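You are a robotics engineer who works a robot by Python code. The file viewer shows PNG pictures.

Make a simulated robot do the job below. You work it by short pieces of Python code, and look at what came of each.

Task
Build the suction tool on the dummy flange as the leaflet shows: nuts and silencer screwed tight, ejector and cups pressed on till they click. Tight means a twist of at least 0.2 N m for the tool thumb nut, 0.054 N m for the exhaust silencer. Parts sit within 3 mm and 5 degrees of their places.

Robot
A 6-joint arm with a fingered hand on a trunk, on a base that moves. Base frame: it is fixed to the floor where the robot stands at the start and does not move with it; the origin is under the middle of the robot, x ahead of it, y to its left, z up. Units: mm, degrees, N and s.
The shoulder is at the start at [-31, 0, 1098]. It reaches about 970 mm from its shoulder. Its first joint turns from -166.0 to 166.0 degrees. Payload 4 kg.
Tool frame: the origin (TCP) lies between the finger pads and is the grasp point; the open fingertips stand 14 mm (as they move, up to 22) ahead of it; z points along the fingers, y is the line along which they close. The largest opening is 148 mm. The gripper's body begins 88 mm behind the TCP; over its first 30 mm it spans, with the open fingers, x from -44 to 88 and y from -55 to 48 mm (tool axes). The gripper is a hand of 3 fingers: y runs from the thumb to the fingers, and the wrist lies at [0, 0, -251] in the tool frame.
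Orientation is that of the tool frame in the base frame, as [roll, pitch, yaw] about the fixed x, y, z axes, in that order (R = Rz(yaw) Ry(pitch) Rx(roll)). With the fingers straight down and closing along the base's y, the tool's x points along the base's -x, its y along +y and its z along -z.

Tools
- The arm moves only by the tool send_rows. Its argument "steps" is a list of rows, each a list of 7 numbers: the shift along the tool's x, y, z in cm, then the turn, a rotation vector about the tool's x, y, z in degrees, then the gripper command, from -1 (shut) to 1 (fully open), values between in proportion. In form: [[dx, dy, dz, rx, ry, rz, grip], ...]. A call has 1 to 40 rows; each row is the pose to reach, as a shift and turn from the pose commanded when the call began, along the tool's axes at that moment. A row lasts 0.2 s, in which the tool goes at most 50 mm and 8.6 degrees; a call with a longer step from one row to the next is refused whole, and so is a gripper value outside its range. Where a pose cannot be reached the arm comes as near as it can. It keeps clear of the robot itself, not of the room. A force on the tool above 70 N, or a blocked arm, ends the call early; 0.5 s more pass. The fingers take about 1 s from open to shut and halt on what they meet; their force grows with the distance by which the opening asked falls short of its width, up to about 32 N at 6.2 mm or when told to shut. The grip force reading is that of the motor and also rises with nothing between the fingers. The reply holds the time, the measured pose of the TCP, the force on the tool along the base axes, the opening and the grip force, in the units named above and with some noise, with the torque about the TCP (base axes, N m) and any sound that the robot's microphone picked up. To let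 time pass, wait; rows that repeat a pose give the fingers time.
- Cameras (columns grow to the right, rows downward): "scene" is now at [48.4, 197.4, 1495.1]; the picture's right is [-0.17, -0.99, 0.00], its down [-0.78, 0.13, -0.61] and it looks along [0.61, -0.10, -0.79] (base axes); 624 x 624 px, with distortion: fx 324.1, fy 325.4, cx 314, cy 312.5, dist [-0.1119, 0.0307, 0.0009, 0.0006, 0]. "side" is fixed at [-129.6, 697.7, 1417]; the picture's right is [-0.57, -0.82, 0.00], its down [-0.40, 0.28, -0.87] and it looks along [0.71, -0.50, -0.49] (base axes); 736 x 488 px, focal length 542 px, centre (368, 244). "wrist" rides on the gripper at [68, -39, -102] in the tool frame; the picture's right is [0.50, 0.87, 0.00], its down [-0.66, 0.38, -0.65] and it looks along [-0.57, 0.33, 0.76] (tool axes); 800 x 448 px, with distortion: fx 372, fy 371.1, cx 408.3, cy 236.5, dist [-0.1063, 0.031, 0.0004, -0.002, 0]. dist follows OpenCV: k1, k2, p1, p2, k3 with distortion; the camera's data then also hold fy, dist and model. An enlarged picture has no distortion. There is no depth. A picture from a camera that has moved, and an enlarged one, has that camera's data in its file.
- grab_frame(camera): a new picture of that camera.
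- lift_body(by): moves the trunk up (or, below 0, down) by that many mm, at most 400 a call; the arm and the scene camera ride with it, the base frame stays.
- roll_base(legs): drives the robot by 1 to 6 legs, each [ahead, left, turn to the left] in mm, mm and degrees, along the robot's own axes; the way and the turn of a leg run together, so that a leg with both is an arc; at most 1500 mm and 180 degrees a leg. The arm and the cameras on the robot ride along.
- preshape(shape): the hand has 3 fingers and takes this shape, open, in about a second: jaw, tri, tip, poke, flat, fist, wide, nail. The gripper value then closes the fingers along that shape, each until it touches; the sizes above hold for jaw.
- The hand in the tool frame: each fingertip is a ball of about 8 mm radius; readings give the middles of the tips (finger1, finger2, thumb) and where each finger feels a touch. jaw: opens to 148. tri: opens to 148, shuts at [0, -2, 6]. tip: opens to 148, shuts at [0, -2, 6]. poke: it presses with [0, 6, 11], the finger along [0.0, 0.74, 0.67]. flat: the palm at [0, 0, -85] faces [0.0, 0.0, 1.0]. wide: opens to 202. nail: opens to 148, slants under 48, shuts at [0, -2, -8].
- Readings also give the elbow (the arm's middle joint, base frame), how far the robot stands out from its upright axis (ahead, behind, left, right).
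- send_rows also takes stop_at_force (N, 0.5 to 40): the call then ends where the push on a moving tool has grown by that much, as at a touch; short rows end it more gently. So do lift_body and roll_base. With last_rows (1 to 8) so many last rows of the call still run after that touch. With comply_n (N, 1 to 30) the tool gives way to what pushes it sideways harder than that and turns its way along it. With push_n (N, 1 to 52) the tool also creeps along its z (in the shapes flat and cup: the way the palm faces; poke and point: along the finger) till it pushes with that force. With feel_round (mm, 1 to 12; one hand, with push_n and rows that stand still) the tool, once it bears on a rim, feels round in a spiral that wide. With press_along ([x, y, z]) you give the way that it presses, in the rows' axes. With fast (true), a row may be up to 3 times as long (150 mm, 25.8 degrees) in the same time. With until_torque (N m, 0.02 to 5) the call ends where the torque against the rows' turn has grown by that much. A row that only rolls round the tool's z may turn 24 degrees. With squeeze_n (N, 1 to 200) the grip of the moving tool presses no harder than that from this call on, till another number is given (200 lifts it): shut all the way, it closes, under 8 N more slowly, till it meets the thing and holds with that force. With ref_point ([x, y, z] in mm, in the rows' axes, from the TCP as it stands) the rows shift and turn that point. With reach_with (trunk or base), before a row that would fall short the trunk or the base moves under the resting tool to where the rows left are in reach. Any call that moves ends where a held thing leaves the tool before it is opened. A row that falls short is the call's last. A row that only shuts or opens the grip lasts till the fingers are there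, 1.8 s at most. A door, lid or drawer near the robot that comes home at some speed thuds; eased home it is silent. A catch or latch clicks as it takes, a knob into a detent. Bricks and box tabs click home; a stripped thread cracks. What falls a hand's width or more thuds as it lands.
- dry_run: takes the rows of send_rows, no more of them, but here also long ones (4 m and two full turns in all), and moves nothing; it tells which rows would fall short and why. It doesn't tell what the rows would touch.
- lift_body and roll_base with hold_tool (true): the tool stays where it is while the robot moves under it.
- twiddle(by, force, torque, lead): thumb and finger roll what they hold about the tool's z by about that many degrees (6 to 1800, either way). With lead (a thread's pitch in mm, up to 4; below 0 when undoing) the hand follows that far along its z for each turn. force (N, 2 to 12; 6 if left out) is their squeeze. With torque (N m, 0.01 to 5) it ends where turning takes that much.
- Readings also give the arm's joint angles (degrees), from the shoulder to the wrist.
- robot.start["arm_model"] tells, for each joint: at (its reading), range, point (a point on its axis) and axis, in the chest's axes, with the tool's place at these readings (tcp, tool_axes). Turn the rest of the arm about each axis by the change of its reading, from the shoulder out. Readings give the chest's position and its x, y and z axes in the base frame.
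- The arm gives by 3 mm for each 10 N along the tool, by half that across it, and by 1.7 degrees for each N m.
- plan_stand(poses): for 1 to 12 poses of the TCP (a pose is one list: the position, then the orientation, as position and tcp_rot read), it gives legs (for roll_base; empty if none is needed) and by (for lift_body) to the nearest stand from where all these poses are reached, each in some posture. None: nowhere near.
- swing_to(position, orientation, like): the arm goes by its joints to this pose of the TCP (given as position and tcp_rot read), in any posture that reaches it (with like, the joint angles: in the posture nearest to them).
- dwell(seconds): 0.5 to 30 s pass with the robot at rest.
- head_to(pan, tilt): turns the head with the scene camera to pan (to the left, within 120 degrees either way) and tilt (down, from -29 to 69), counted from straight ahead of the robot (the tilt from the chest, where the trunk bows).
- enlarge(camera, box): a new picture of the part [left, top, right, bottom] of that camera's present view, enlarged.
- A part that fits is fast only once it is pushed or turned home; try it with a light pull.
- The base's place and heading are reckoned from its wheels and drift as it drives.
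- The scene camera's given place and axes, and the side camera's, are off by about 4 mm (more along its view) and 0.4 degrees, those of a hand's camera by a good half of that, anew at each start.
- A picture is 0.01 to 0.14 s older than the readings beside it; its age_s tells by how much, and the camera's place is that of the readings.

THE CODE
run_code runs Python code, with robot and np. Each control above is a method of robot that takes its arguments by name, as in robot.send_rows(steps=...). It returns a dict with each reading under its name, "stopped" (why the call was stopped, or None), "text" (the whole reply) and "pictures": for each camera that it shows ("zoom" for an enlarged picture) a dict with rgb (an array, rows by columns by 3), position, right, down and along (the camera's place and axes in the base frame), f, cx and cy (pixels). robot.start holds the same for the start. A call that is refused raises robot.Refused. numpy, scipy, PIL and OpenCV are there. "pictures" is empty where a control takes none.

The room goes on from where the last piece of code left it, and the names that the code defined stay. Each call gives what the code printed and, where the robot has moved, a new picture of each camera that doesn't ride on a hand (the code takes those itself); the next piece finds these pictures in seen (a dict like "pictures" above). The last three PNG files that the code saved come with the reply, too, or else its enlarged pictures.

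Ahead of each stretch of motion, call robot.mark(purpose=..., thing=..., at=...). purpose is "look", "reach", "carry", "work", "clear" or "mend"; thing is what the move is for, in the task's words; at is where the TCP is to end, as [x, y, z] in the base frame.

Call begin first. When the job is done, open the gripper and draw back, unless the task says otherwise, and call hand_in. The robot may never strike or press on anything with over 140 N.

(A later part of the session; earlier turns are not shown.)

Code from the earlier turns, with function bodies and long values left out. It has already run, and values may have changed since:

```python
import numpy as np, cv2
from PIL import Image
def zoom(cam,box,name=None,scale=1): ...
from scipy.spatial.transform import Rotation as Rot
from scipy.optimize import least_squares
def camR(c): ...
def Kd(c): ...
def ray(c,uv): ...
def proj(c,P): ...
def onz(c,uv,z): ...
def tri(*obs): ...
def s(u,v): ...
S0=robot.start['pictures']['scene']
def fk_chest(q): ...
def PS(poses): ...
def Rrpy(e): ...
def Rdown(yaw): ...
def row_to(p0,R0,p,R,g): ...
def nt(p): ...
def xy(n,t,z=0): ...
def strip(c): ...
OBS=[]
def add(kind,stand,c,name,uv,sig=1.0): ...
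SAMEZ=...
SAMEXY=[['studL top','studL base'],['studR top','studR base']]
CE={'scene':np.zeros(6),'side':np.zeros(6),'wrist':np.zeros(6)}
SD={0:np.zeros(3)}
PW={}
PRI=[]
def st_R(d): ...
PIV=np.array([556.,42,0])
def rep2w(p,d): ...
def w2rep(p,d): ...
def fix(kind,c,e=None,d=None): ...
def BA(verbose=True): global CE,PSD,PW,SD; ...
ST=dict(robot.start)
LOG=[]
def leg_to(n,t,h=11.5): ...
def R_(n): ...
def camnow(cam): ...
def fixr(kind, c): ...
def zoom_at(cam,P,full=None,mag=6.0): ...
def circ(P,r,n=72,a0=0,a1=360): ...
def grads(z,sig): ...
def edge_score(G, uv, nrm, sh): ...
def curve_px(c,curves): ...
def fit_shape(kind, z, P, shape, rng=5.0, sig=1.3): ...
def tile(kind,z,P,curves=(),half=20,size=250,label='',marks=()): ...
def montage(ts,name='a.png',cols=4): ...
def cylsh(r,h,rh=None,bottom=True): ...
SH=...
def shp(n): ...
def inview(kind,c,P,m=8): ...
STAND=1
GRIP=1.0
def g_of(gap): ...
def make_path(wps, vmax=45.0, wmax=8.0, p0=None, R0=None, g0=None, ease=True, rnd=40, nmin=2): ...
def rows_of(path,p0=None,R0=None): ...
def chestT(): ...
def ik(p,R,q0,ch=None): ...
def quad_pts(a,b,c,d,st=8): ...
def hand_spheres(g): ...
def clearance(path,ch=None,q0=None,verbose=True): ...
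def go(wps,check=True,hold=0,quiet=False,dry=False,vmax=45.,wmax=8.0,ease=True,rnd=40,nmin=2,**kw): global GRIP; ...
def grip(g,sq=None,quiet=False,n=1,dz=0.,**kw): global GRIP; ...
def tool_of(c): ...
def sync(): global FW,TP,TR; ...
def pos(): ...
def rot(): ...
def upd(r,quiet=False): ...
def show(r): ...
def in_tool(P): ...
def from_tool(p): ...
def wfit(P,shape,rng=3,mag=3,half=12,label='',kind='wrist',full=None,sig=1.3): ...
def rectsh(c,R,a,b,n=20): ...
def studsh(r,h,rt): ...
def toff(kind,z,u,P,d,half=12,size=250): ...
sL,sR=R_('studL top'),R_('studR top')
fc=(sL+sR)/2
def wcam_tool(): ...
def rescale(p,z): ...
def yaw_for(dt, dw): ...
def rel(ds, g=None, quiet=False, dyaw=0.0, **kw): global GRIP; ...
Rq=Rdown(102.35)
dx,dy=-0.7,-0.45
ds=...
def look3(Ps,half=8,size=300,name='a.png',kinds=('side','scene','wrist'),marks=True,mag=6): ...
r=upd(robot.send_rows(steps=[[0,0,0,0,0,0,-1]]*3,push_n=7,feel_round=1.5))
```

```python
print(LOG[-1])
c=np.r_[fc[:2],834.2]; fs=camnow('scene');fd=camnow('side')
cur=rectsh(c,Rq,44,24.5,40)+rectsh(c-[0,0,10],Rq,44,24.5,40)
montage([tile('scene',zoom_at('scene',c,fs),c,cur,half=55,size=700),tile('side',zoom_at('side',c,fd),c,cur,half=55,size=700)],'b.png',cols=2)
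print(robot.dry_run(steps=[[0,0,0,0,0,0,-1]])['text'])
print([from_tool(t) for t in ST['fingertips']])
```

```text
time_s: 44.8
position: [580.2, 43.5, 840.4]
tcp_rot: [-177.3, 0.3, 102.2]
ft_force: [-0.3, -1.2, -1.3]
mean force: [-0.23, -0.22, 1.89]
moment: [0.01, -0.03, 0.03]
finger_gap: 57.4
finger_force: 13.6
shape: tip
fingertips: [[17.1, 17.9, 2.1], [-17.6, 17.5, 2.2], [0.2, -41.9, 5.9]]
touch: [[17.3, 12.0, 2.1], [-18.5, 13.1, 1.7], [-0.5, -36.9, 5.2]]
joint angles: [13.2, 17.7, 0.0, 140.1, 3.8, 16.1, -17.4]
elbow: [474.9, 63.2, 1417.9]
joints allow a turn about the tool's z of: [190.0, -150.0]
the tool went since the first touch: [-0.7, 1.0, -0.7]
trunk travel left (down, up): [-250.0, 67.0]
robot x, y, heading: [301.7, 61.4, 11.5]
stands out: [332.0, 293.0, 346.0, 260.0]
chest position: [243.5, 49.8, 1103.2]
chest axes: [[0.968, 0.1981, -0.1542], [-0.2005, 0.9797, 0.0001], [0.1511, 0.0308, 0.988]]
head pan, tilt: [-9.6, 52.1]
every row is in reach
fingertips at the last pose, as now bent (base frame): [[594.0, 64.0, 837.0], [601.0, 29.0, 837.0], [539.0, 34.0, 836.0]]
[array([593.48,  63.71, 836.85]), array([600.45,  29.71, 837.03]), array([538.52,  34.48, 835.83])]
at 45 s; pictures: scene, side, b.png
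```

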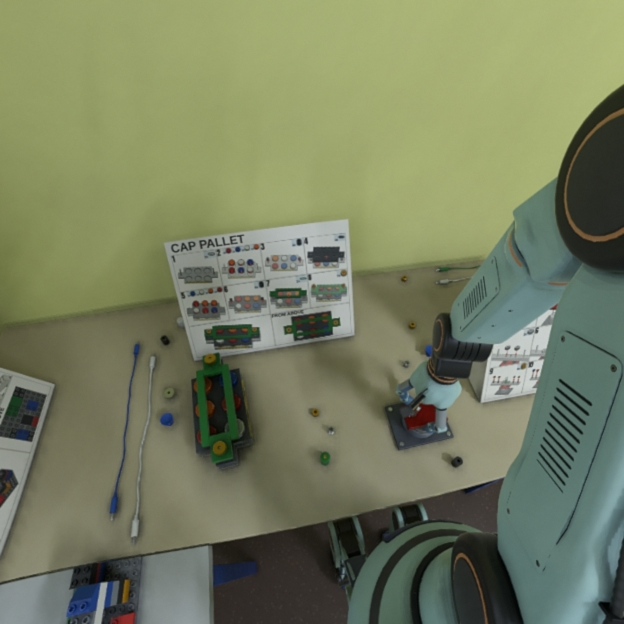

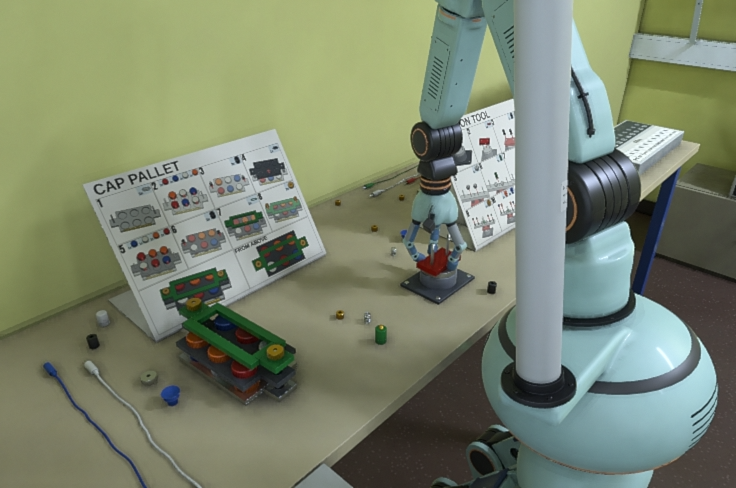

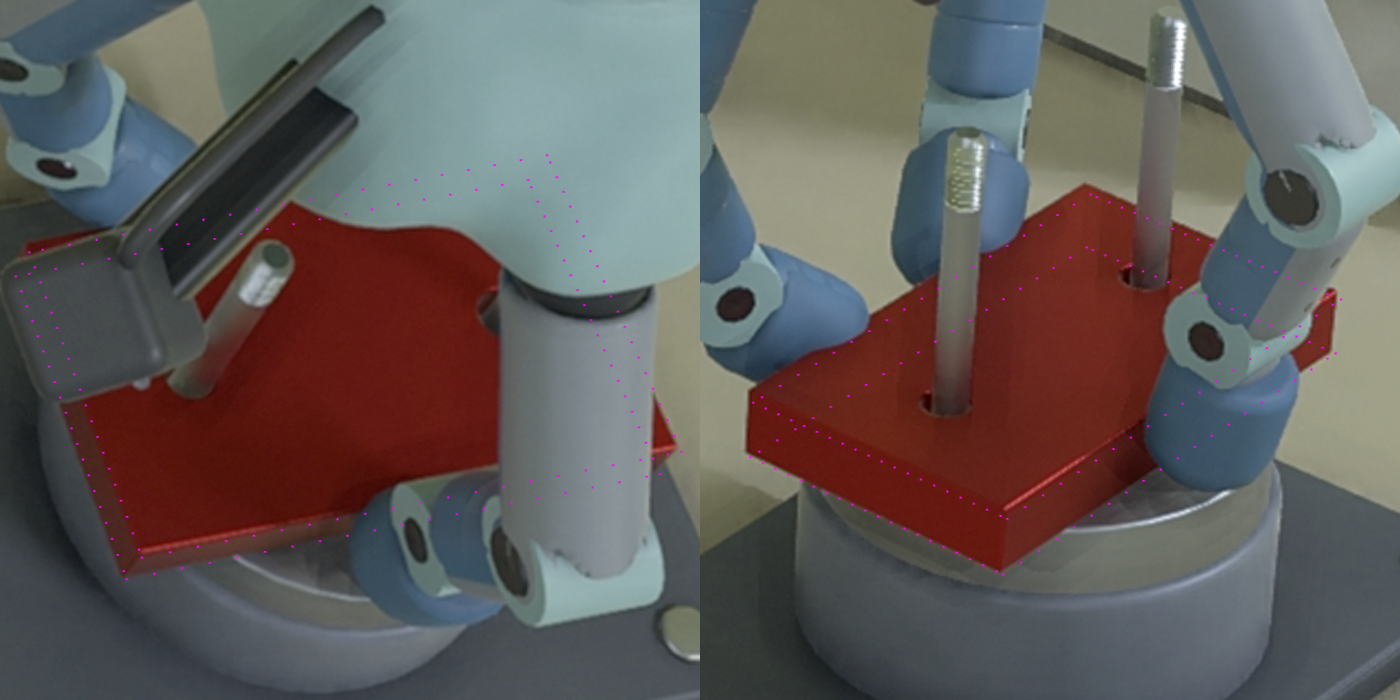

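```python
fd=camnow('side'); fs=camnow('scene'); cd=fixr('side',fd); cs_=fixr('scene',S0)
sd=[(482,368),(487,340),(500,318),(486,400),(500,432),(525,457),(716,385),(712,355),(695,325),(665,302),(708,420),(688,447),(660,466)]
zs0=[(352,590),(360,570),(375,548),(420,521),(450,520),(347,615)]
def sil(cam,uv,C,a,b):
    o,v=ray(cam,uv); S=np.array([1/a,1/a,1/b]); o2=(o-C)*S; v2=v*S; v2/=np.linalg.norm(v2); return (np.linalg.norm(np.cross(o2,v2))-1)*a
def f(x):
    C=xy(308+x[0],0,x[1]); C0=np.array([-3.6+x[0],0,x[1]])
    return [sil(cd,u,C,x[2],x[3]) for u in sd]+[sil(cs_,u,C0,x[2],x[3]) for u in zs0]
s_=least_squares(f,[-90,800,160,150]); print(s_.x,s_.fun)
print('mast base',[nt(onz(cd,(538,385),z)) for z in(850,900,950,1000)])
print('edge',nt(onz(fixr('scene',fs),(300,522),780)),nt(onz(fixr('scene',fs),(500,477),780)))
print('table2',tri((fixr('scene',fs),(212,546)),(cd,(324,464))),nt(tri((fixr('scene',fs),(212,546)),(cd,(324,464)))[0]))
for z in(740,760,780): print(z,nt(onz(fixr('scene',fs),(213,550),z)),nt(onz(fixr('scene',fs),(214,620),z)),nt(onz(cs_,(213,620),z)),nt(onz(cd,(350,486),z)))
print('leg2',nt(onz(fixr('scene',fs),(256,568),0)),nt(onz(cs_,(236,513),0)))
a=zoom('side',[430,270,736,488],'a.png',1.3)
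```

```text
[-100.78  807.43  167.97  161.85] [-1.59 -3.42 -7.73  0.69  3.86  1.83  4.12  6.18  3.95 -5.39  0.43 -4.61 -8.75  2.2   1.72  1.29  1.56  1.03  2.64]
mast base [array([234.35, 125.33, 850.  ]), array([214.37, 177.28, 900.  ]), array([194.39, 229.23, 950.  ]), array([ 174.41,  281.19, 1000.  ])]
edge [416.46 216.08 780.  ] [ 417.25 -206.74  780.  ]
table2 (array([318.27, 461.64, 770.68]), [2.42, 2.42]) [403.92 388.92 770.68]
740 [396.66 393.54 740.  ] [287.85 393.   740.  ] [ 57.97 391.29 740.  ] [371.36 373.93 740.  ]
760 [395.66 388.35 760.  ] [289.73 387.83 760.  ] [ 58.75 385.81 760.  ] [360.61 383.95 760.  ]
780 [394.65 383.17 780.  ] [291.6  382.65 780.  ] [ 59.54 380.32 780.  ] [349.86 393.97 780.  ]
leg2 [350.92 423.86   0.  ] [335.69 431.12   0.  ]
at 45 s; pictures: a.png
```

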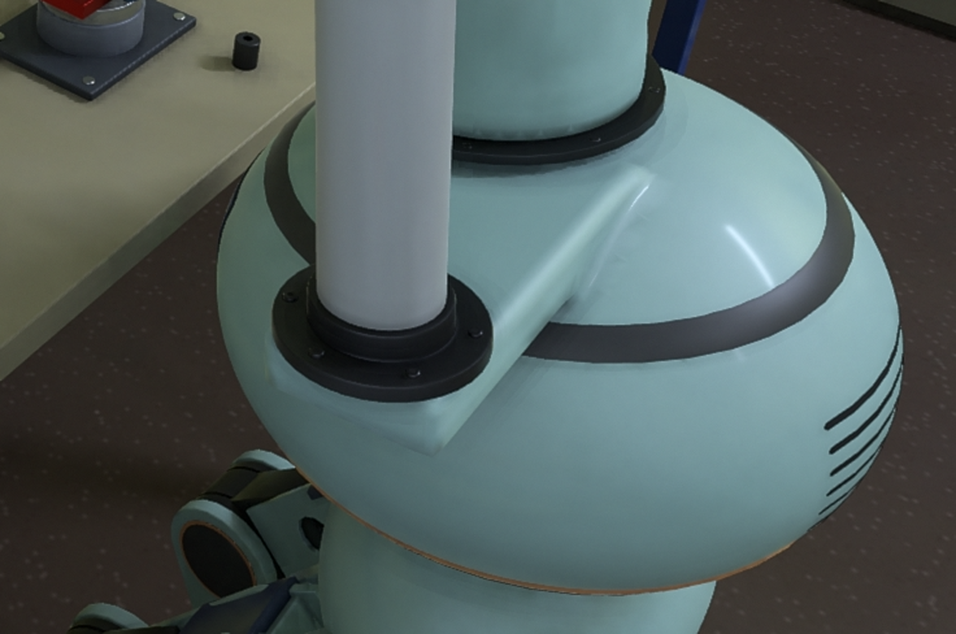

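```python
def rot(): 
    return Rot.from_matrix(np.array([TR,Rrpy(ST['tcp_rot'])])).mean().as_matrix()
def pos(): return (TP+np.array(ST['position']))/2
def go(wps,check=True,hold=0,quiet=False,dry=False,vmax=45.,wmax=8.0,ease=True,rnd=40,nmin=2,first=None,**kw):
    global GRIP
    path=make_path(wps,vmax,wmax,ease=ease,rnd=rnd,nmin=nmin,g0=first); path+= [path[-1]]*hold
    if check or dry:
        b,e,_=clearance(path)
        if dry or e>0.5:
            t=robot.dry_run(steps=rows_of(path[:40]))['text'].split('\n')[0]; print(t)
            if dry: return
            assert 'every row' in t
        assert min(v[0] for v in b.values())>MINCL
    rows=rows_of(path)
    if first is not None: rows=[[0,0,0,0,0,0,float(first)]]+rows
    assert len(rows)<=40,len(rows)
    r=robot.send_rows(steps=rows,**kw); GRIP=path[-1][2]; return upd(r,quiet)
MINCL=4
p=pos()
robot.mark(purpose='clear',thing='red adapter plate',at=[float(v) for v in xy(640,10,950)])
r=go([(p+[0,0,72],Rdown(102)),(xy(640,10,950),Rdown(122),g_of(46))],first=g_of(88),rnd=15)
look3([np.r_[fc[:2],840]],half=60,size=500,kinds=('side','scene'),marks=False)
robot.mark(purpose='reach',thing='black spacer',at=[float(v) for v in R_('spacer2')])
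r=upd(robot.roll_base(legs=[leg_to(322,170)])); print(r['robot x, y, heading'],nt(r['robot x, y, heading']))
```

```text
rows 6 ik err 0.0 q end [ -2.   5.   0. 130.  -0.  37. -19.] {}
t 47.6 TCP [626.12 136.62 948.6 ] rot [-179.95    0.2   121.97] F [-0.1, -0.6, 0.2] M [0.02, -0.03, 0.02] gap 47.8 gF 7.0
t 53.5 TCP [605.52 292.01 949.37] rot [179.96   0.12 121.88] F [-0.2, -0.4, 0.2] M [0.01, 0.02, 0.02] gap 45.6 gF 0.1
   | stops so far: 1
   | stopped in leg 1: the robot was blocked (the scanner: something stands in the base's way); the commanded pose is now the measured one
[281.1, 216.2, 11.1] [318.56 155.82  11.1 ]
at 54 s; pictures: scene, side, a.png
```

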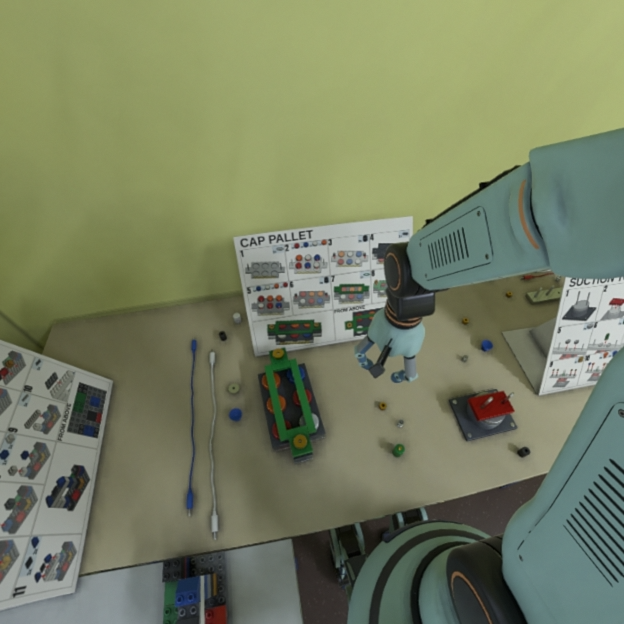

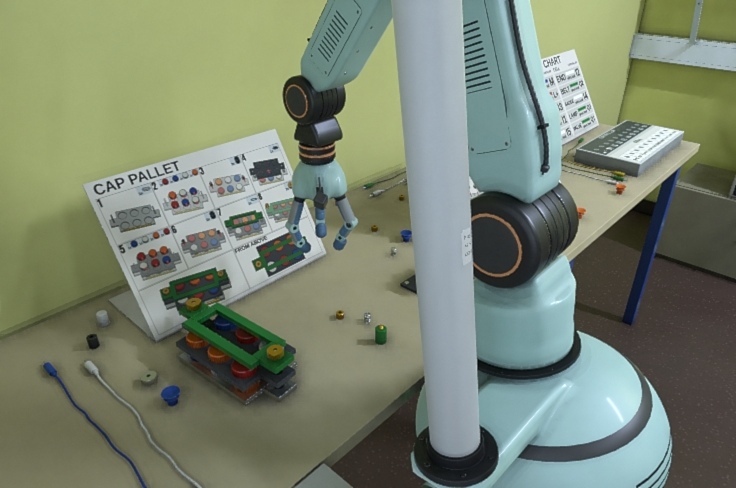

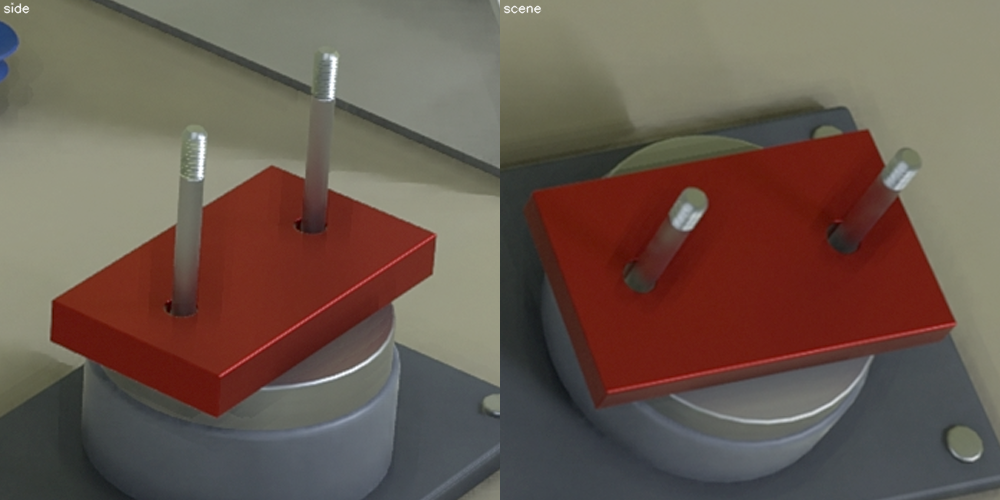

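```python
SHOT={}
def BA(verbose=True):
    global CE,SD,PW,PSD
    names=sorted({o[3] for o in OBS}); stands=sorted({o[1] for o in OBS if o[1]!=0}|{p[1] for p in PRI if p[1]!=0})
    for n in names:
        if n not in PW:
            oo=[(fix(o[0],o[2],None,SD.get(o[1],np.zeros(3))),o[4]) for o in OBS if o[3]==n]
            PW[n]=tri(*oo)[0] if len(oo)>1 else onz(*oo[0],810)
    kinds=['scene','side','wrist']; ki=np.array([kinds.index(o[0]) for o in OBS]); ni=np.array([names.index(o[3]) for o in OBS])
    si=np.array([0 if (o[1]==0 or o[0]=='side') else 1+stands.index(o[1]) for o in OBS])
    keys=[tuple(np.round(o[2]['position'],1)) if o[0]=='wrist' else None for o in OBS]; shots=sorted({k for k in keys if k}); hi=np.array([1+shots.index(k) if k else 0 for k in keys])
    Rs=np.array([camR(o[2]) for o in OBS]); Cs=np.array([o[2]['position'] for o in OBS],float); xn=[]
    for o in OBS:
        v=camR(o[2])@ray(o[2],o[4])[1]; xn.append(v[:2]/v[2])
    xn=np.array(xn); fs=np.array([o[2]['f']/o[5] for o in OBS]); ns=len(stands); nh=len(shots); a=18+3*ns; b=a+6*nh
    x0=np.r_[np.concatenate([CE[k] for k in kinds]),np.concatenate([SD[k] for k in stands]),np.concatenate([SHOT.get(k,np.zeros(6)) for k in shots]),np.concatenate([PW[n] for n in names])]
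    gz=[[names.index(n) for n in g if n in names] for g in SAMEZ]; gxy=[[names.index(n) for n in g if n in names] for g in SAMEXY]
    def res(x,full=False):
        E=x[:18].reshape(3,6); D=np.r_[np.zeros((1,3)),x[18:a].reshape(-1,3)]; Hs=np.r_[np.zeros((1,6)),x[a:b].reshape(-1,6)]; P=x[b:].reshape(-1,3)
        RD=np.array([st_R(d) for d in D]); RE=Rot.from_rotvec(np.radians(E[ki,3:]+Hs[hi,3:])).as_matrix()
        Q=P[ni]-PIV-np.c_[D[si,:2],np.zeros(len(si))]; Q=np.einsum('ni,nij->nj',Q,RD[si])+PIV
        Q=np.einsum('nij,nj->ni',Rs,Q-Cs-Hs[hi,:3])-E[ki,:3]; Q=np.einsum('nij,nj->ni',RE,Q)
        r=(Q[:,:2]/Q[:,2:]-xn)
        if full: return r*Q[:,2:]
        sig=np.sqrt((Q[:,2]/fs)**2+0.12**2)
        out=[(r*(Q[:,2]/sig)[:,None]).ravel(),(E/np.array([[4,4,6,.4,.4,.4],[4,4,6,.4,.4,.4],[2,2,3,.22,.22,.22]])).ravel(),(D[1:]/[20,20,2]).ravel(),(Hs[1:]/[.8,.8,.8,.07,.07,.07]).ravel()]
        for g in gz:
            if len(g)>1: out.append((P[g,2]-P[g,2].mean())/0.2)
        for g in gxy:
            if len(g)>1: out.append(((P[g,:2]-P[g,:2].mean(0))/0.15).ravel())
        for n,st,p,sg in PRI:
            if n in names: out.append((w2rep(P[names.index(n)],D[0 if st==0 else 1+stands.index(st)])-p)/sg)
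        return np.concatenate(out)
    sol=least_squares(res,x0,loss='soft_l1',f_scale=2.0,x_scale='jac',max_nfev=30); x=sol.x
    for i,k in enumerate(kinds): CE[k]=x[6*i:6*i+6]
    for i,k in enumerate(stands): SD[k]=x[18+3*i:21+3*i]
    for i,k in enumerate(shots): SHOT[k]=x[a+6*i:a+6*i+6]
    for i,n in enumerate(names): PW[n]=x[b+3*i:b+3*i+3]
    r=res(x,True); sd=np.sqrt(np.diag(np.linalg.pinv(sol.jac.T@sol.jac))); PSD={n:sd[b+3*i:b+3+3*i] for i,n in enumerate(names)}
    if verbose:
        print('rms mm',np.sqrt((r**2).mean()).round(2),'stand',SD[STAND])
        for i,k in enumerate(kinds): print(k,CE[k],'+-',sd[6*i:6*i+6])
        for i in np.argsort(-np.linalg.norm(r,axis=1))[:3]: print('  worst',OBS[i][0],OBS[i][1],OBS[i][3],r[i])
def newstand(names,rng=8,keep=0.6):
    global STAND
    SD[STAND+1]=SD[STAND].copy(); STAND+=1; full=camnow('scene'); ts=[]; F={}
    for n in names:
        if inview('scene',full,R_(n),14):
            F[n]=wfit(R_(n),shp(n),rng=rng,mag=6,kind='scene',full=full,label=n,half=18); ts.append(F[n]['tile'])
    D={n:(f['P']-R_(n))[:2] for n,f in F.items() if f['sc']>keep}; med=np.median(list(D.values()),axis=0)
    for n,f in F.items():
        ok=n in D and np.linalg.norm(D[n]-med)<5; print(n,(f['P']-R_(n))[:2],round(f['sc'],2),ok,end='; ')
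        if ok: add('scene',STAND,f['z'],n,f['u'],0.4)
    print(); montage([cv2.resize(t,(160,160),interpolation=cv2.INTER_AREA) for t in ts],'c.png',cols=7); BA()
SH['bush']=cylsh(7.9,11.8,3.3)
newstand(['bush1','bush2','bush3','bush4','spacer1','spacer2','nut1','blue1','blue2','screwFL','screwBL','screwFR'])
print({k:v[:3] for k,v in SHOT.items()})
for n in['spacer2','spacer1','studL top','studR top','silencer']: print(n,R_(n),nt(R_(n)))
look3([(R_('silencer')+R_('spacer2'))/2],half=90,size=600,kinds=('side','scene'),marks=False)
```

```text
bush1 [ 0.33 -0.2 ] 1.06 True; bush2 [ 0.23 -0.57] 1.12 True; bush3 [ 3.27 -1.67] 0.44 False; bush4 [-0.14 -0.61] 1.12 True; spacer1 [-0.14 -0.01] 1.27 True; spacer2 [ 0.33 -0.39] 1.08 True; nut1 [ 0.39 -0.05] 0.88 True; blue1 [ 0.1  -0.61] 0.96 True; blue2 [ 0.34 -0.39] 0.82 True; screwFL [ 0.02 -0.23] 1.21 True; screwBL [ 0.02 -0.41] 1.34 True; screwFR [-0.17 -0.2 ] 1.21 True; 
rms mm 0.28 stand [ 1.   -1.45 -0.08]
scene [-0.43 -0.09  0.25 -0.33 -0.02 -0.1 ] +- [1.15 1.03 1.9  0.04 0.08 0.09]
side [ 0.64  2.88 -0.44  0.15  0.24  0.03] +- [2.04 1.19 2.55 0.04 0.11 0.06]
wrist [-0.57  0.05 -1.38  0.25 -0.05  0.01] +- [0.71 0.88 1.11 0.06 0.09 0.1 ]
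  worst scene 0 T capleaf FL [2.02 0.48]
  worst scene 0 or2 [ 0.95 -1.32]
  worst wrist 0 spring1 [-0.16  1.03]
{(np.float64(229.8), np.float64(-214.1), np.float64(1244.8)): array([-0.22,  0.29, -0.11]), (np.float64(571.2), np.float64(-102.3), np.float64(1244.4)): array([ 0.21, -0.01,  0.2 ]), (np.float64(598.3), np.float64(115.1), np.float64(1036.2)): array([-0.02,  0.06, -0.38]), (np.float64(833.3), np.float64(74.5), np.float64(961.3)): array([ 0.15, -0.32,  0.36])}
spacer2 [762.15 676.54 799.61] [881.73 511.01 799.61]
spacer1 [479.64 -28.79 799.72] [ 464.27 -123.84  799.72]
studL top [562.93  63.92 884.68] [564.37 -49.59 884.68]
studR top [574.13  13.09 884.68] [ 565.21 -101.64  884.68]
silencer [820.99 647.12 802.15] [933.53 470.45 802.15]
at 54 s; pictures: c.png, a.png
```

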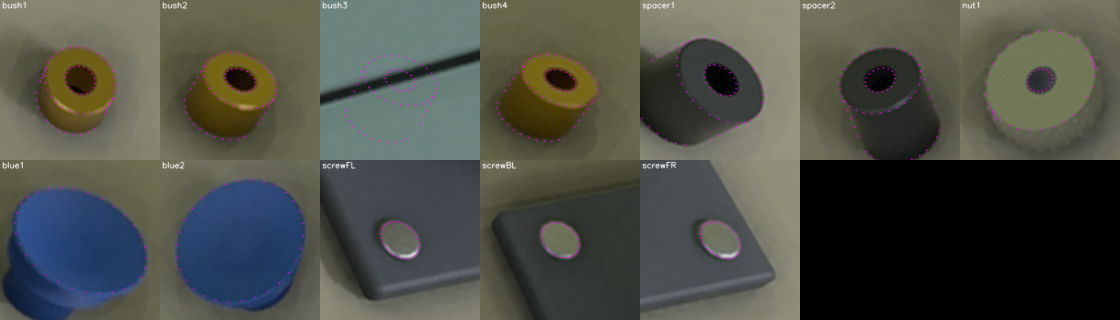

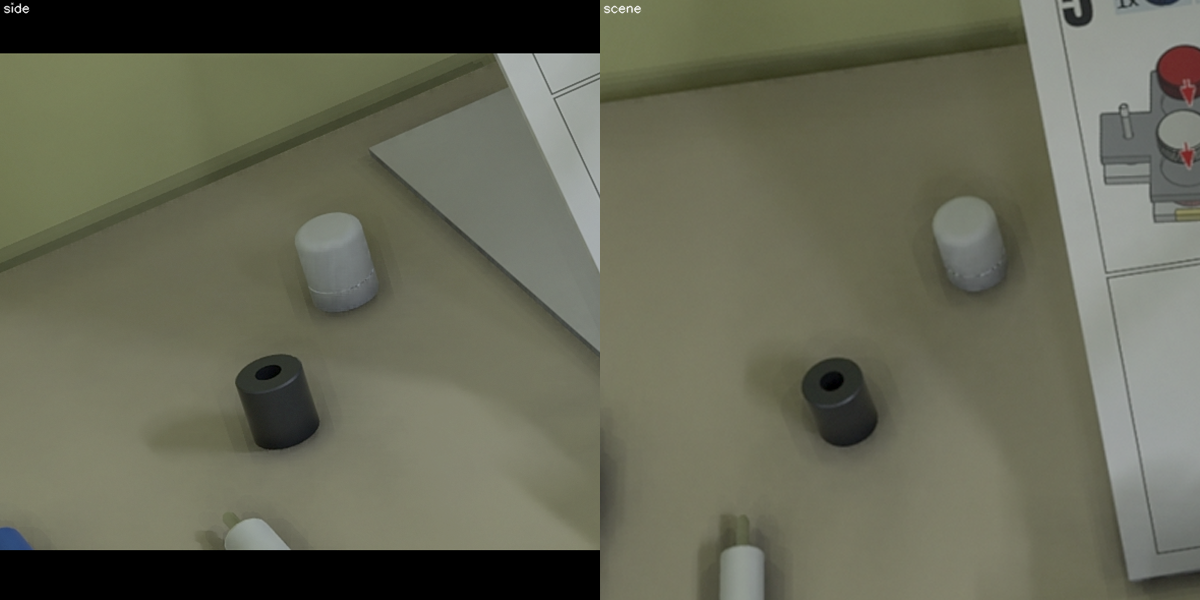

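```python
P=R_('spacer2'); g=np.r_[P[:2],800.]
robot.mark(purpose='reach',thing='black spacer',at=[float(v) for v in g])
W=[(xy(760,470,935),Rdown(131.5),g_of(40)),(g+[0,0,75],),(g,)]
r=go(W,rnd=45); print(g,pos(),r['fingertips'])
f=wfit(P,SH['spacer'],rng=5,mag=3,half=18); print(in_tool(f['P']),f['sc'])
Image.fromarray(FW['rgb']).save('b.png')
```

```text
rows 14 ik err 0.0 q end [-31.  64.   0.  46.  -5.  62.   3.] {'capleaf': (33.5, 'hand12', 13), 'pallet': (51.9, 'hand8', 8)}
t 56.7 TCP [761.66 677.35 798.98] rot [-179.83   -0.01  131.59] F [0.5, 0.6, -0.8] M [-0.02, -0.01, -0.01] gap 40.5 gF 0.1
   | stops so far: 1
[762.15 676.54 800.  ] [761.58 676.32 798.49] [[24.5, 14.2, 6.3], [-23.6, 14.1, 6.1], [0.5, -27.6, 5.9]]
[-2.61  0.62 -0.63] 0.778955137476648
at 57 s; pictures: scene, side, b.png
```

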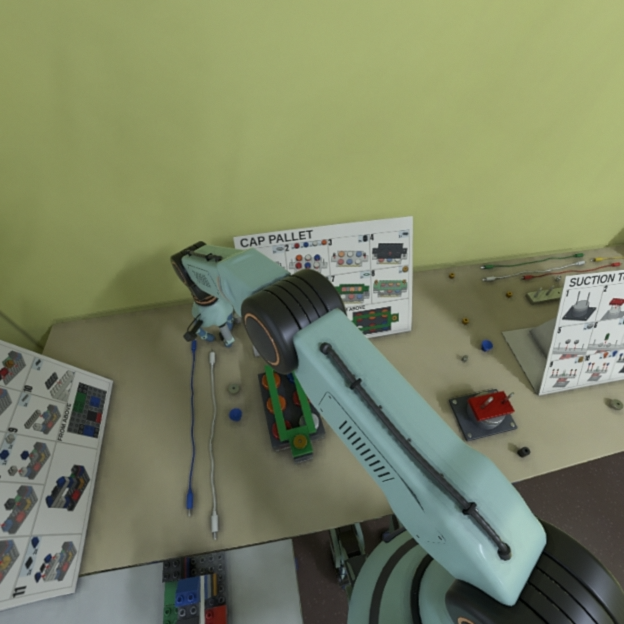

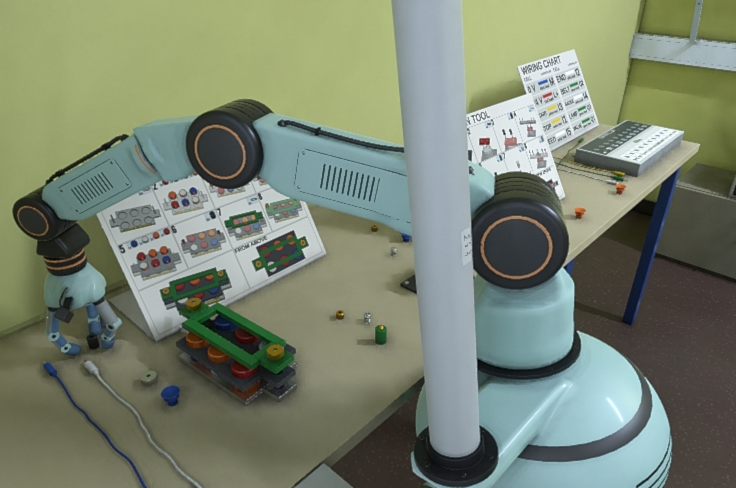

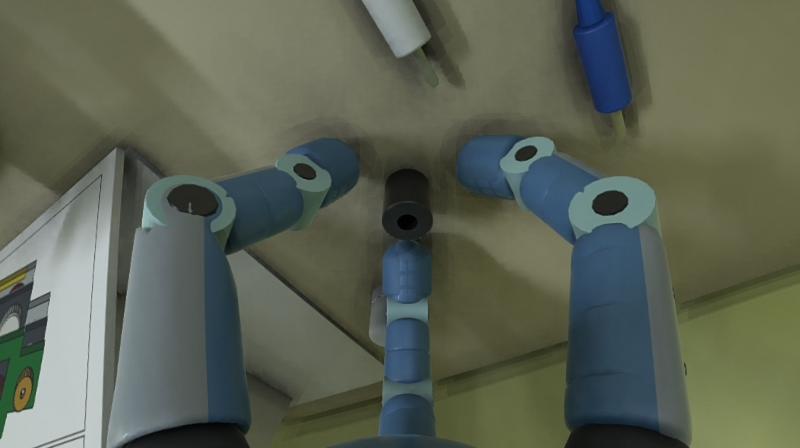

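```python
r=grip(-1,sq=9); print(r['fingertips'],r['position'])
f=wfit(from_tool([0,0,0]),SH['spacer'],rng=5,mag=3,half=18); print(in_tool(f['P']),f['sc'])
fd=camnow('side'); f2=wfit(from_tool([0,0,0]),SH['spacer'],rng=5,mag=6,half=25,kind='side',full=fd); print(in_tool(f2['P']),f2['sc'])
print(tri((fixr('wrist',f['z']),f['u']),(fixr('side',f2['z']),f2['u'])),P)
look3([from_tool([0,0,5])],half=35,size=500,kinds=('side','wrist'),marks=False)
```

```text
t 58.5 TCP [761.67 677.34 799.34] rot [-179.92   -0.01  131.58] F [0.4, -0.2, 0.0] M [-0.02, 0.0, 0.01] gap 15.6 gF 6.3
   | mean force: [-0.11, 0.0, 0.11]
   | touch: [[5.9, 3.1, 6.5], [-9.5, 4.2, 5.9], [-1.0, -10.6, 5.3]]
   | stops so far: 1
[[10.8, 5.8, 6.0], [-13.3, 6.9, 6.2], [0.8, -15.5, 4.2]] [761.4, 675.2, 798.3]
[-3.72 -0.95  0.  ] 0.6603247194750882
[-2.51 -0.85  0.  ] 0.7558373059338763
(array([763.05, 674.45, 799.42]), [0.51, 0.51]) [762.15 676.54 799.61]
at 59 s; pictures: scene, side, a.png
```

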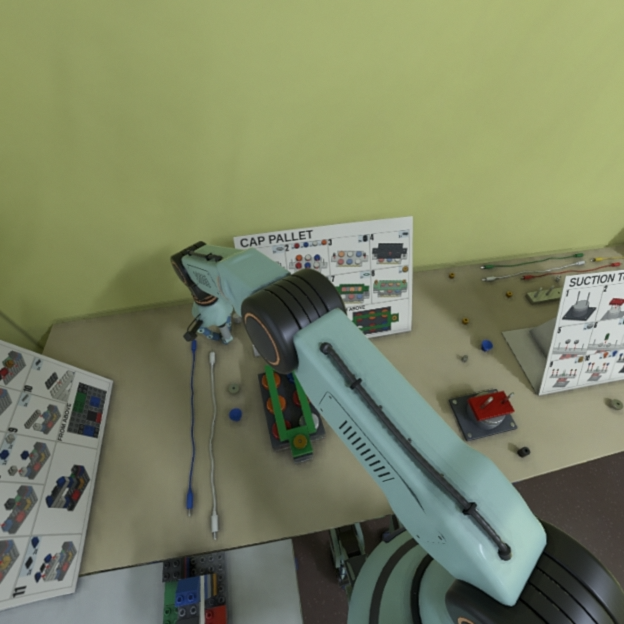

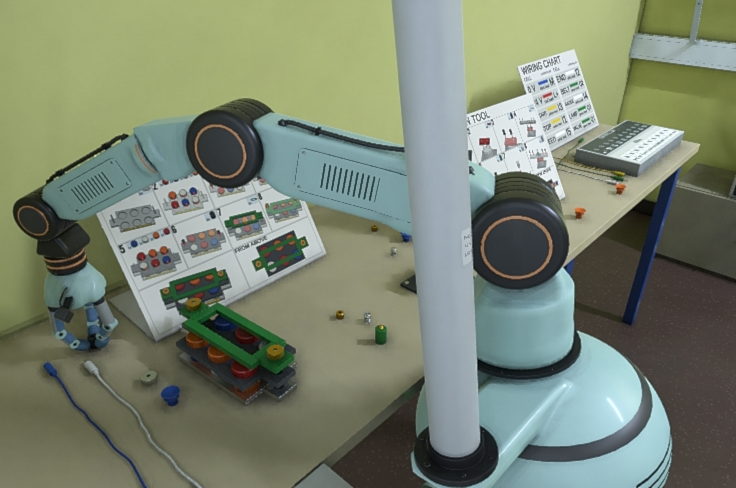

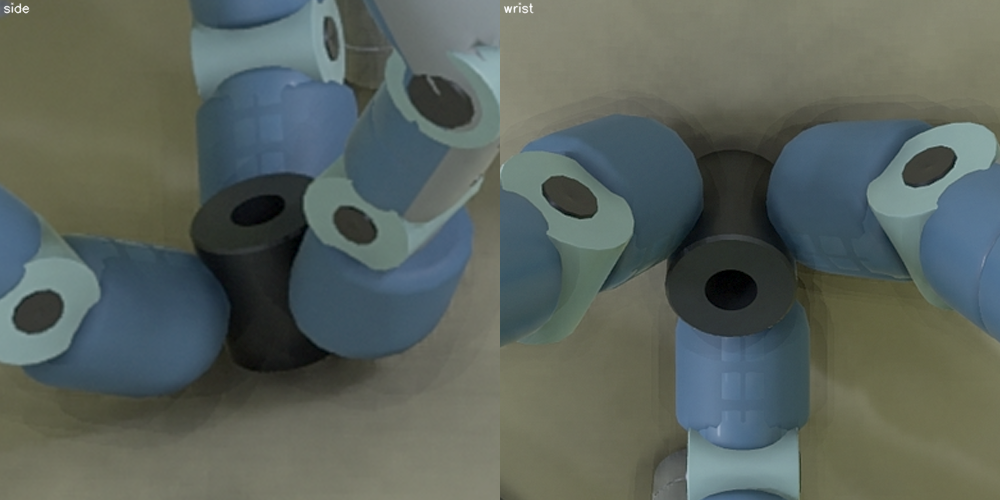

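```python
HELD=np.array([-2.6,-1.0,0.]); HB=19.3
sL,sR=R_('studL top'),R_('studR top'); Rg=Rdown(131.5); tg=np.r_[sL[:2],sL[2]+18+HB]-Rg@(HELD*[1,1,0])
robot.mark(purpose='carry',thing='black spacer',at=[float(sL[0]),float(sL[1]),854.])
p=pos()
r=go([(p+[0,0,75],),(xy(760,460,935),Rg),(tg+[0,20,20],),(tg,)],rnd=45,hold=1); print(tg,pos(),r['fingertips'])
look3([from_tool([0,0,22])],half=45,size=600,kinds=('scene','wrist'),marks=False)
```

```text
rows 21 ik err 0.0 q end [ 38.   8.   0. 135.  11.  31. -77.] {'capleaf': (33.9, 'hand12', 0), 'pallet': (52.1, 'hand4', 5)}
t 63.0 TCP [560.62  66.85 922.23] rot [179.85   0.19 131.59] F [0.1, -0.3, 0.2] M [-0.02, -0.02, 0.02] gap 14.5 gF 8.7
   | touch: [[4.5, 3.2, 6.0], [-10.4, 3.5, 5.7], [-0.6, -9.5, 5.1]]
   | stops so far: 1
[561.96  66.53 921.98] [560.86  66.78 922.67] [[10.6, 6.0, 6.0], [-14.3, 6.8, 5.6], [-0.3, -14.7, 5.1]]
at 63 s; pictures: scene, side, a.png
```

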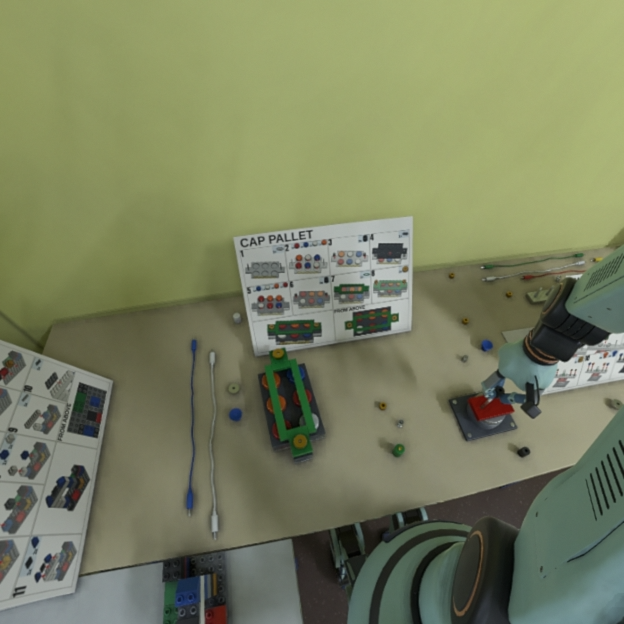

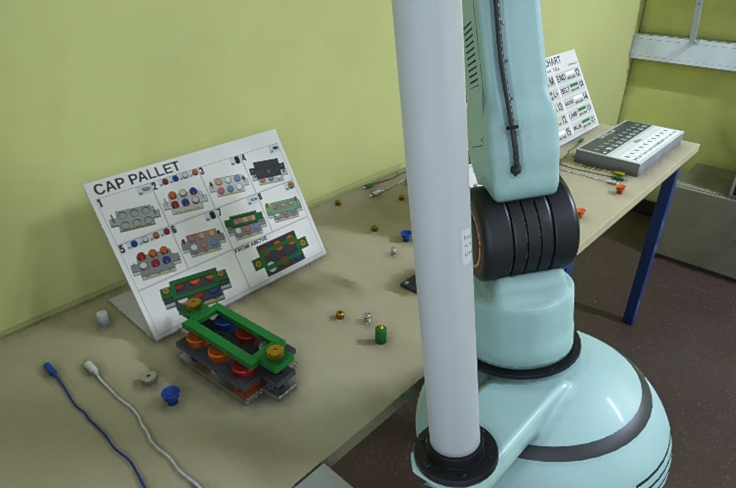

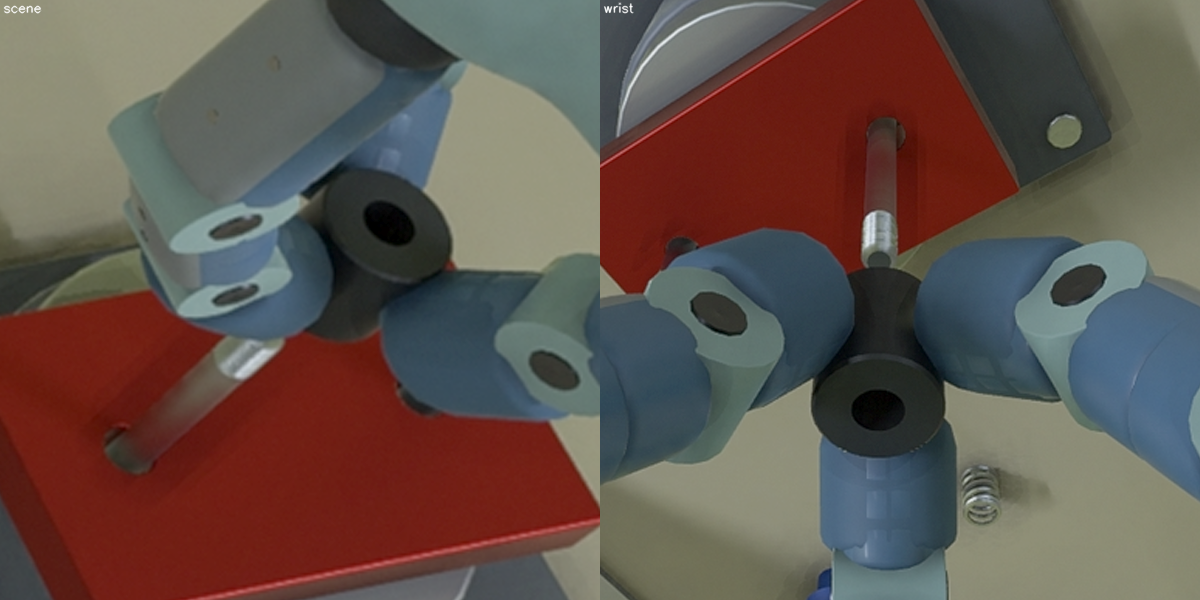

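```python
def arcsh(r,half=40,n=24):
    def f(P,c):
        d=np.array(c['position'])-P; a=np.degrees(np.arctan2(d[1],d[0])); return [circ(P,r,n,a-half,a+half)]
    return f
def topsh(*rs): return lambda P,c:[circ(P,r,int(24+4*r)) for r in rs]
def tipsh(r,rt,l=9,ch=1.5):
    def f(P,c):
        d=np.array(c['position'])-P; a=np.degrees(np.arctan2(d[1],d[0])); cs=[circ(P,rt,30)]
        for sg in(-1,1):
            e=np.radians(a+sg*88); cs.append(np.array([P+[r*np.cos(e),r*np.sin(e),-t] for t in np.linspace(ch,l,12)]))
        return cs
    return f
def measure(items,name='a.png',size=200,cols=6):
    # items: (kind,key,P,shape,rng) -> observations
    fl={}; out=[]; ts=[]
    for kind,key,P,sh,rng,half in items:
        if kind not in fl: fl[kind]=FW if kind=='wrist' else camnow(kind)
        mag=6
        if kind=='wrist': mag=float(np.clip(448/(2.6*half/np.linalg.norm(fixr(kind,FW)['position']-P)*372),1,6))
        z=zoom_at(kind,P,fl[kind],mag); u,Q,sc=fit_shape(kind,z,P,sh,rng=rng,sig=1.3 if kind!='wrist' else 1.6)
        out.append(dict(kind=kind,key=key,z=strip(z),u=u,P=np.array(P,float),Q=Q,sc=sc,half=half,size=size))
        ts.append(tile(kind,z,Q,sh(Q,fixr(kind,z)),half=half,size=size,label='%d %s %s'%(len(out)-1,kind[:2],key)))
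    montage(ts,name,cols=cols); return out
def nudge(M,i,d): m=M[i]; m['u']=toff(m['kind'],m['z'],m['u'],m['Q'],d,m['half'],m['size'])
def solve(M,top0,h,drop=(),ztop_sig=0.8,tilt_sig=2.0,axis=(0,0,-1),verbose=True):
    # keys: 'top','bot' ride on the held part, the rest are fixed points
    M=[m for i,m in enumerate(M) if i not in drop]
    def f(x):
        d,T,tl,dr=x[:3],x[3:6],x[6:8],x[8:11]; B=T+h*np.array([np.radians(tl[0]),np.radians(tl[1]),-1]); out=[]
        for m in M:
            c=fixr(m['kind'],m['z']); P=T if m['key']=='top' else B if m['key']=='bot' else m['P']
            if m['kind']=='wrist': P=c['position']+Rot.from_rotvec(np.radians(dr)).apply(P-d-c['position'])
            mm=((P-c['position'])@camR(c)[2])/c['f']; e=(proj(c,P)-m['u'])*mm; out+=list(e/(0.3 if m['key']=='bot' else 0.15))
        return np.r_[out,d/0.9,dr/0.1,(T[2]-top0[2])/ztop_sig,tl/tilt_sig]
    s_=least_squares(f,np.r_[0,0,0,top0,0,0,0,0,0],loss='soft_l1'); x=s_.x; T=x[3:6]; B=T+h*np.array([np.radians(x[6]),np.radians(x[7]),-1])
    sd=np.sqrt(np.diag(np.linalg.pinv(s_.jac.T@s_.jac)))
    if verbose: print('shot',x[:3],'top',T,'+-',sd[3:6],'tilt',x[6:8],'+-',sd[6:8],'bottom',B,'\n res',s_.fun[:2*len(M)].round(1))
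    return T,B,x
T0=from_tool(HELD+[-0.8,0,0]); B0=T0-[0,0,20]
M=measure([('wrist','top',T0,topsh(8.9,3.45),3,12),('wrist','bot',B0,arcsh(9,35),2.5,12),('wrist','studL',sL,tipsh(3,1.9),2.5,8),('wrist','screwBL',R_('screwBL'),SH['screw'],3,8),
           ('scene','top',T0,topsh(8.9,3.45),3,12),('scene','bot',B0,arcsh(9,35),2.5,12)])
T,B,x=solve(M,T0,20); print('err',B-sL,T-sL)
```

```text
shot [0.67 0.91 0.13] top [562.63  64.03 923.24] +- [0.36 0.37 0.65] tilt [-0.86  2.24] +- [0.86 1.48] bottom [562.33  64.82 903.24] 
 res [-0.7 -0.6  1.4  0.8  0.2  0.5  0.2 -0.2 -0.7 -0.4  2.   0.3]
err [-0.6   0.9  18.56] [-0.3   0.12 38.56]
at 63 s; pictures: a.png
```

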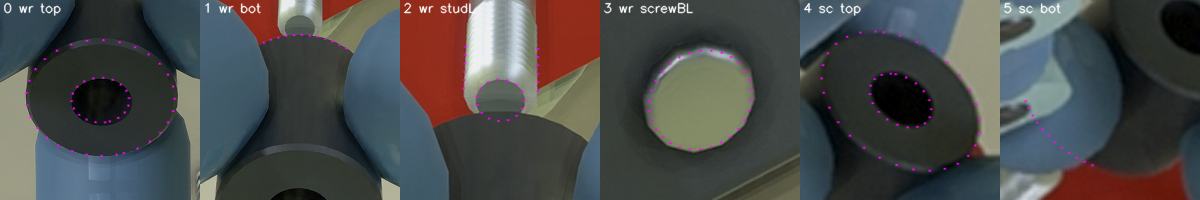

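```python
def descend(dxy,fast,slow1,mid,slow2,F=4,v1=1.6,v2=4.0,v3=1.2,**kw):
    # depths (mm): quick to 'fast', slowly to 'slow1', on to 'mid', slowly to 'slow2'
    zs=[]; z=0
    for e,v in((fast,5.),(slow1,v1),(mid,v2),(slow2,v3)):
        if e>z+1e-6:
            n=int(np.ceil((e-z)/v)); zs+=list(np.linspace(z,e,n+1)[1:]); z=e
    k=max(1,int(np.ceil(fast/5.))-1)
    ds=[[dxy[0]*min(1,(i+1)/k),dxy[1]*min(1,(i+1)/k),-z] for i,z in enumerate(zs)]
    z0=pos()[2]; r=rel(ds,stop_at_force=F,**kw); print('went down',round(z0-pos()[2],1),'of',slow2); return r
r=descend((0.4,-0.4),16,31,65,72)
look3([np.r_[sL[:2],pos()[2]-10]],half=45,size=500,kinds=('scene','wrist'),marks=False)
```

```text
t 69.0 TCP [561.05  66.14 854.71] rot [179.77   0.21 131.6 ] F [0.7, -0.3, 2.4] M [0.02, -0.03, 0.0] gap 14.8 gF 8.5
   | touch: [[5.0, 3.3, 6.1], [-9.0, 4.4, 5.8], [-1.0, -9.9, 4.9]]
   | stops so far: 1
   | stopped in row 27: the force on the tool changed by as much as was asked; the commanded pose now lies on the row's line, as far along as the tool got
went down 67.2 of 72
at 69 s; pictures: scene, side, a.png
```

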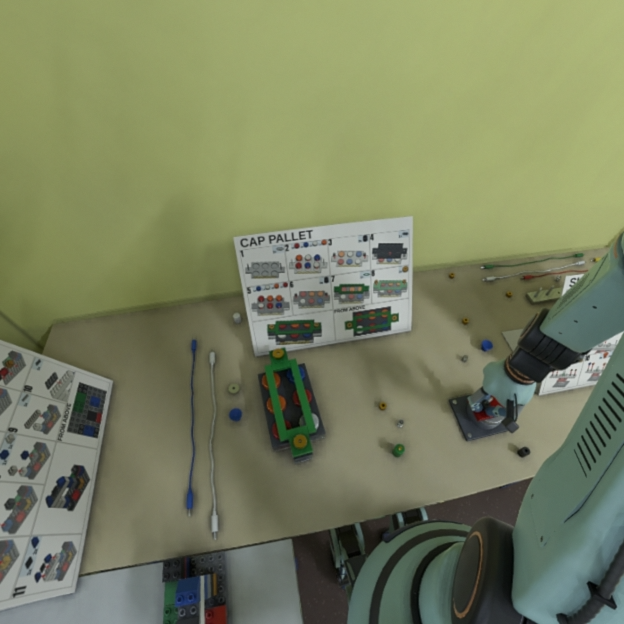

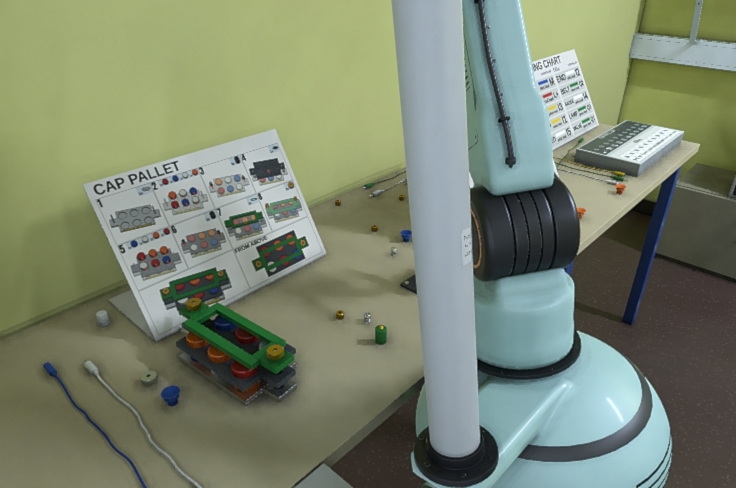

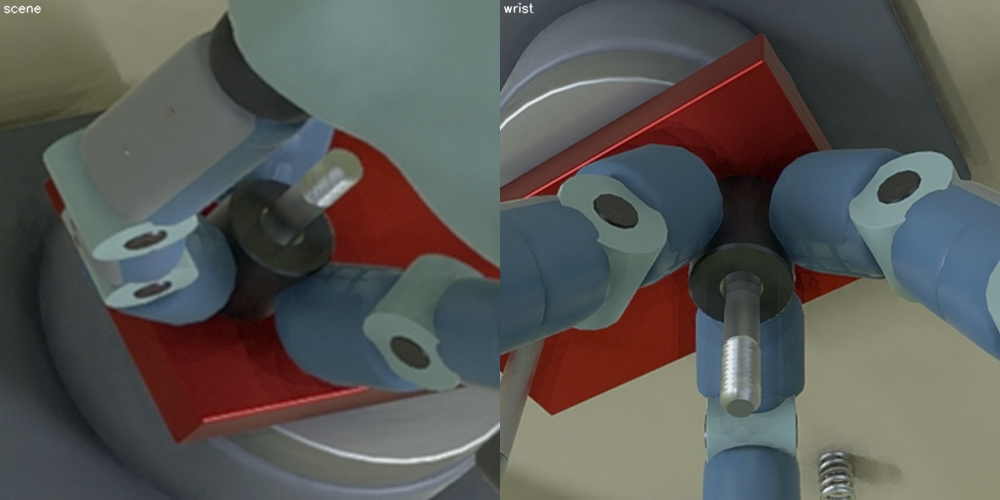

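```python
def drop_pt(n):  # a part has been taken: its old sightings stay, but it is no landmark any more
    GONE.add(n)
GONE={'spacer2','plate h1','plate h2'}
P=R_('spacer1'); g=np.r_[P[:2],801.]; p=pos()
robot.mark(purpose='reach',thing='black spacer',at=[float(v) for v in g])
W=[(p+[0,0,68],),(g+[0,0,112],Rdown(80),g_of(40)),(g+[0,0,50],Rdown(71.5)),(g,)]
r=go(W,first=g_of(36),rnd=22); print(g,pos(),r['fingertips'])
f=wfit(P,SH['spacer'],rng=5,mag=3,half=18); print(in_tool(f['P']),f['sc'])
assert np.linalg.norm(in_tool(f['P'])[:2])<5
r=grip(-1,sq=9); print(r['fingertips'],r['position'])
f=wfit(from_tool([-2,-1,1]),topsh(8.6,3.45),rng=5,mag=3,half=18); print(in_tool(f['P']),f['sc'])
look3([from_tool([0,0,5])],half=35,size=500,kinds=('scene','wrist'),marks=False)
```

```text
rows 13 ik err 0.0 q end [ 57.  29.   0. 138.  42.  11. -69.] {}
t 73.1 TCP [478.01 -26.91 801.85] rot [-179.48    0.08   71.36] F [1.1, 0.2, 0.2] M [0.0, -0.01, 0.02] gap 39.9 gF 0.2
   | stops so far: 1
[479.64 -28.79 801.  ] [478.26 -27.21 801.77] [[24.9, 14.5, 6.0], [-24.0, 14.7, 6.1], [-0.3, -28.6, 6.4]]
[-2.43  1.05  2.12] 0.7889243067183819
t 74.6 TCP [478.07 -27.26 801.89] rot [-179.53    0.09   71.33] F [0.0, 0.0, -0.7] M [0.03, 0.05, -0.01] gap 12.2 gF 9.0
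   | mean force: [0.16, -0.1, 0.15]
   | touch: [[7.8, 2.8, 5.6], [-8.4, 5.6, 6.9], [-0.6, -9.4, 5.9]]
   | stops so far: 1
[[11.1, 6.3, 5.8], [-13.1, 8.0, 5.9], [0.2, -14.6, 6.1]] [478.5, -27.8, 801.7]
[-2.85 -0.69  1.  ] 1.1299115412036864
at 75 s; pictures: scene, side, a.png
```

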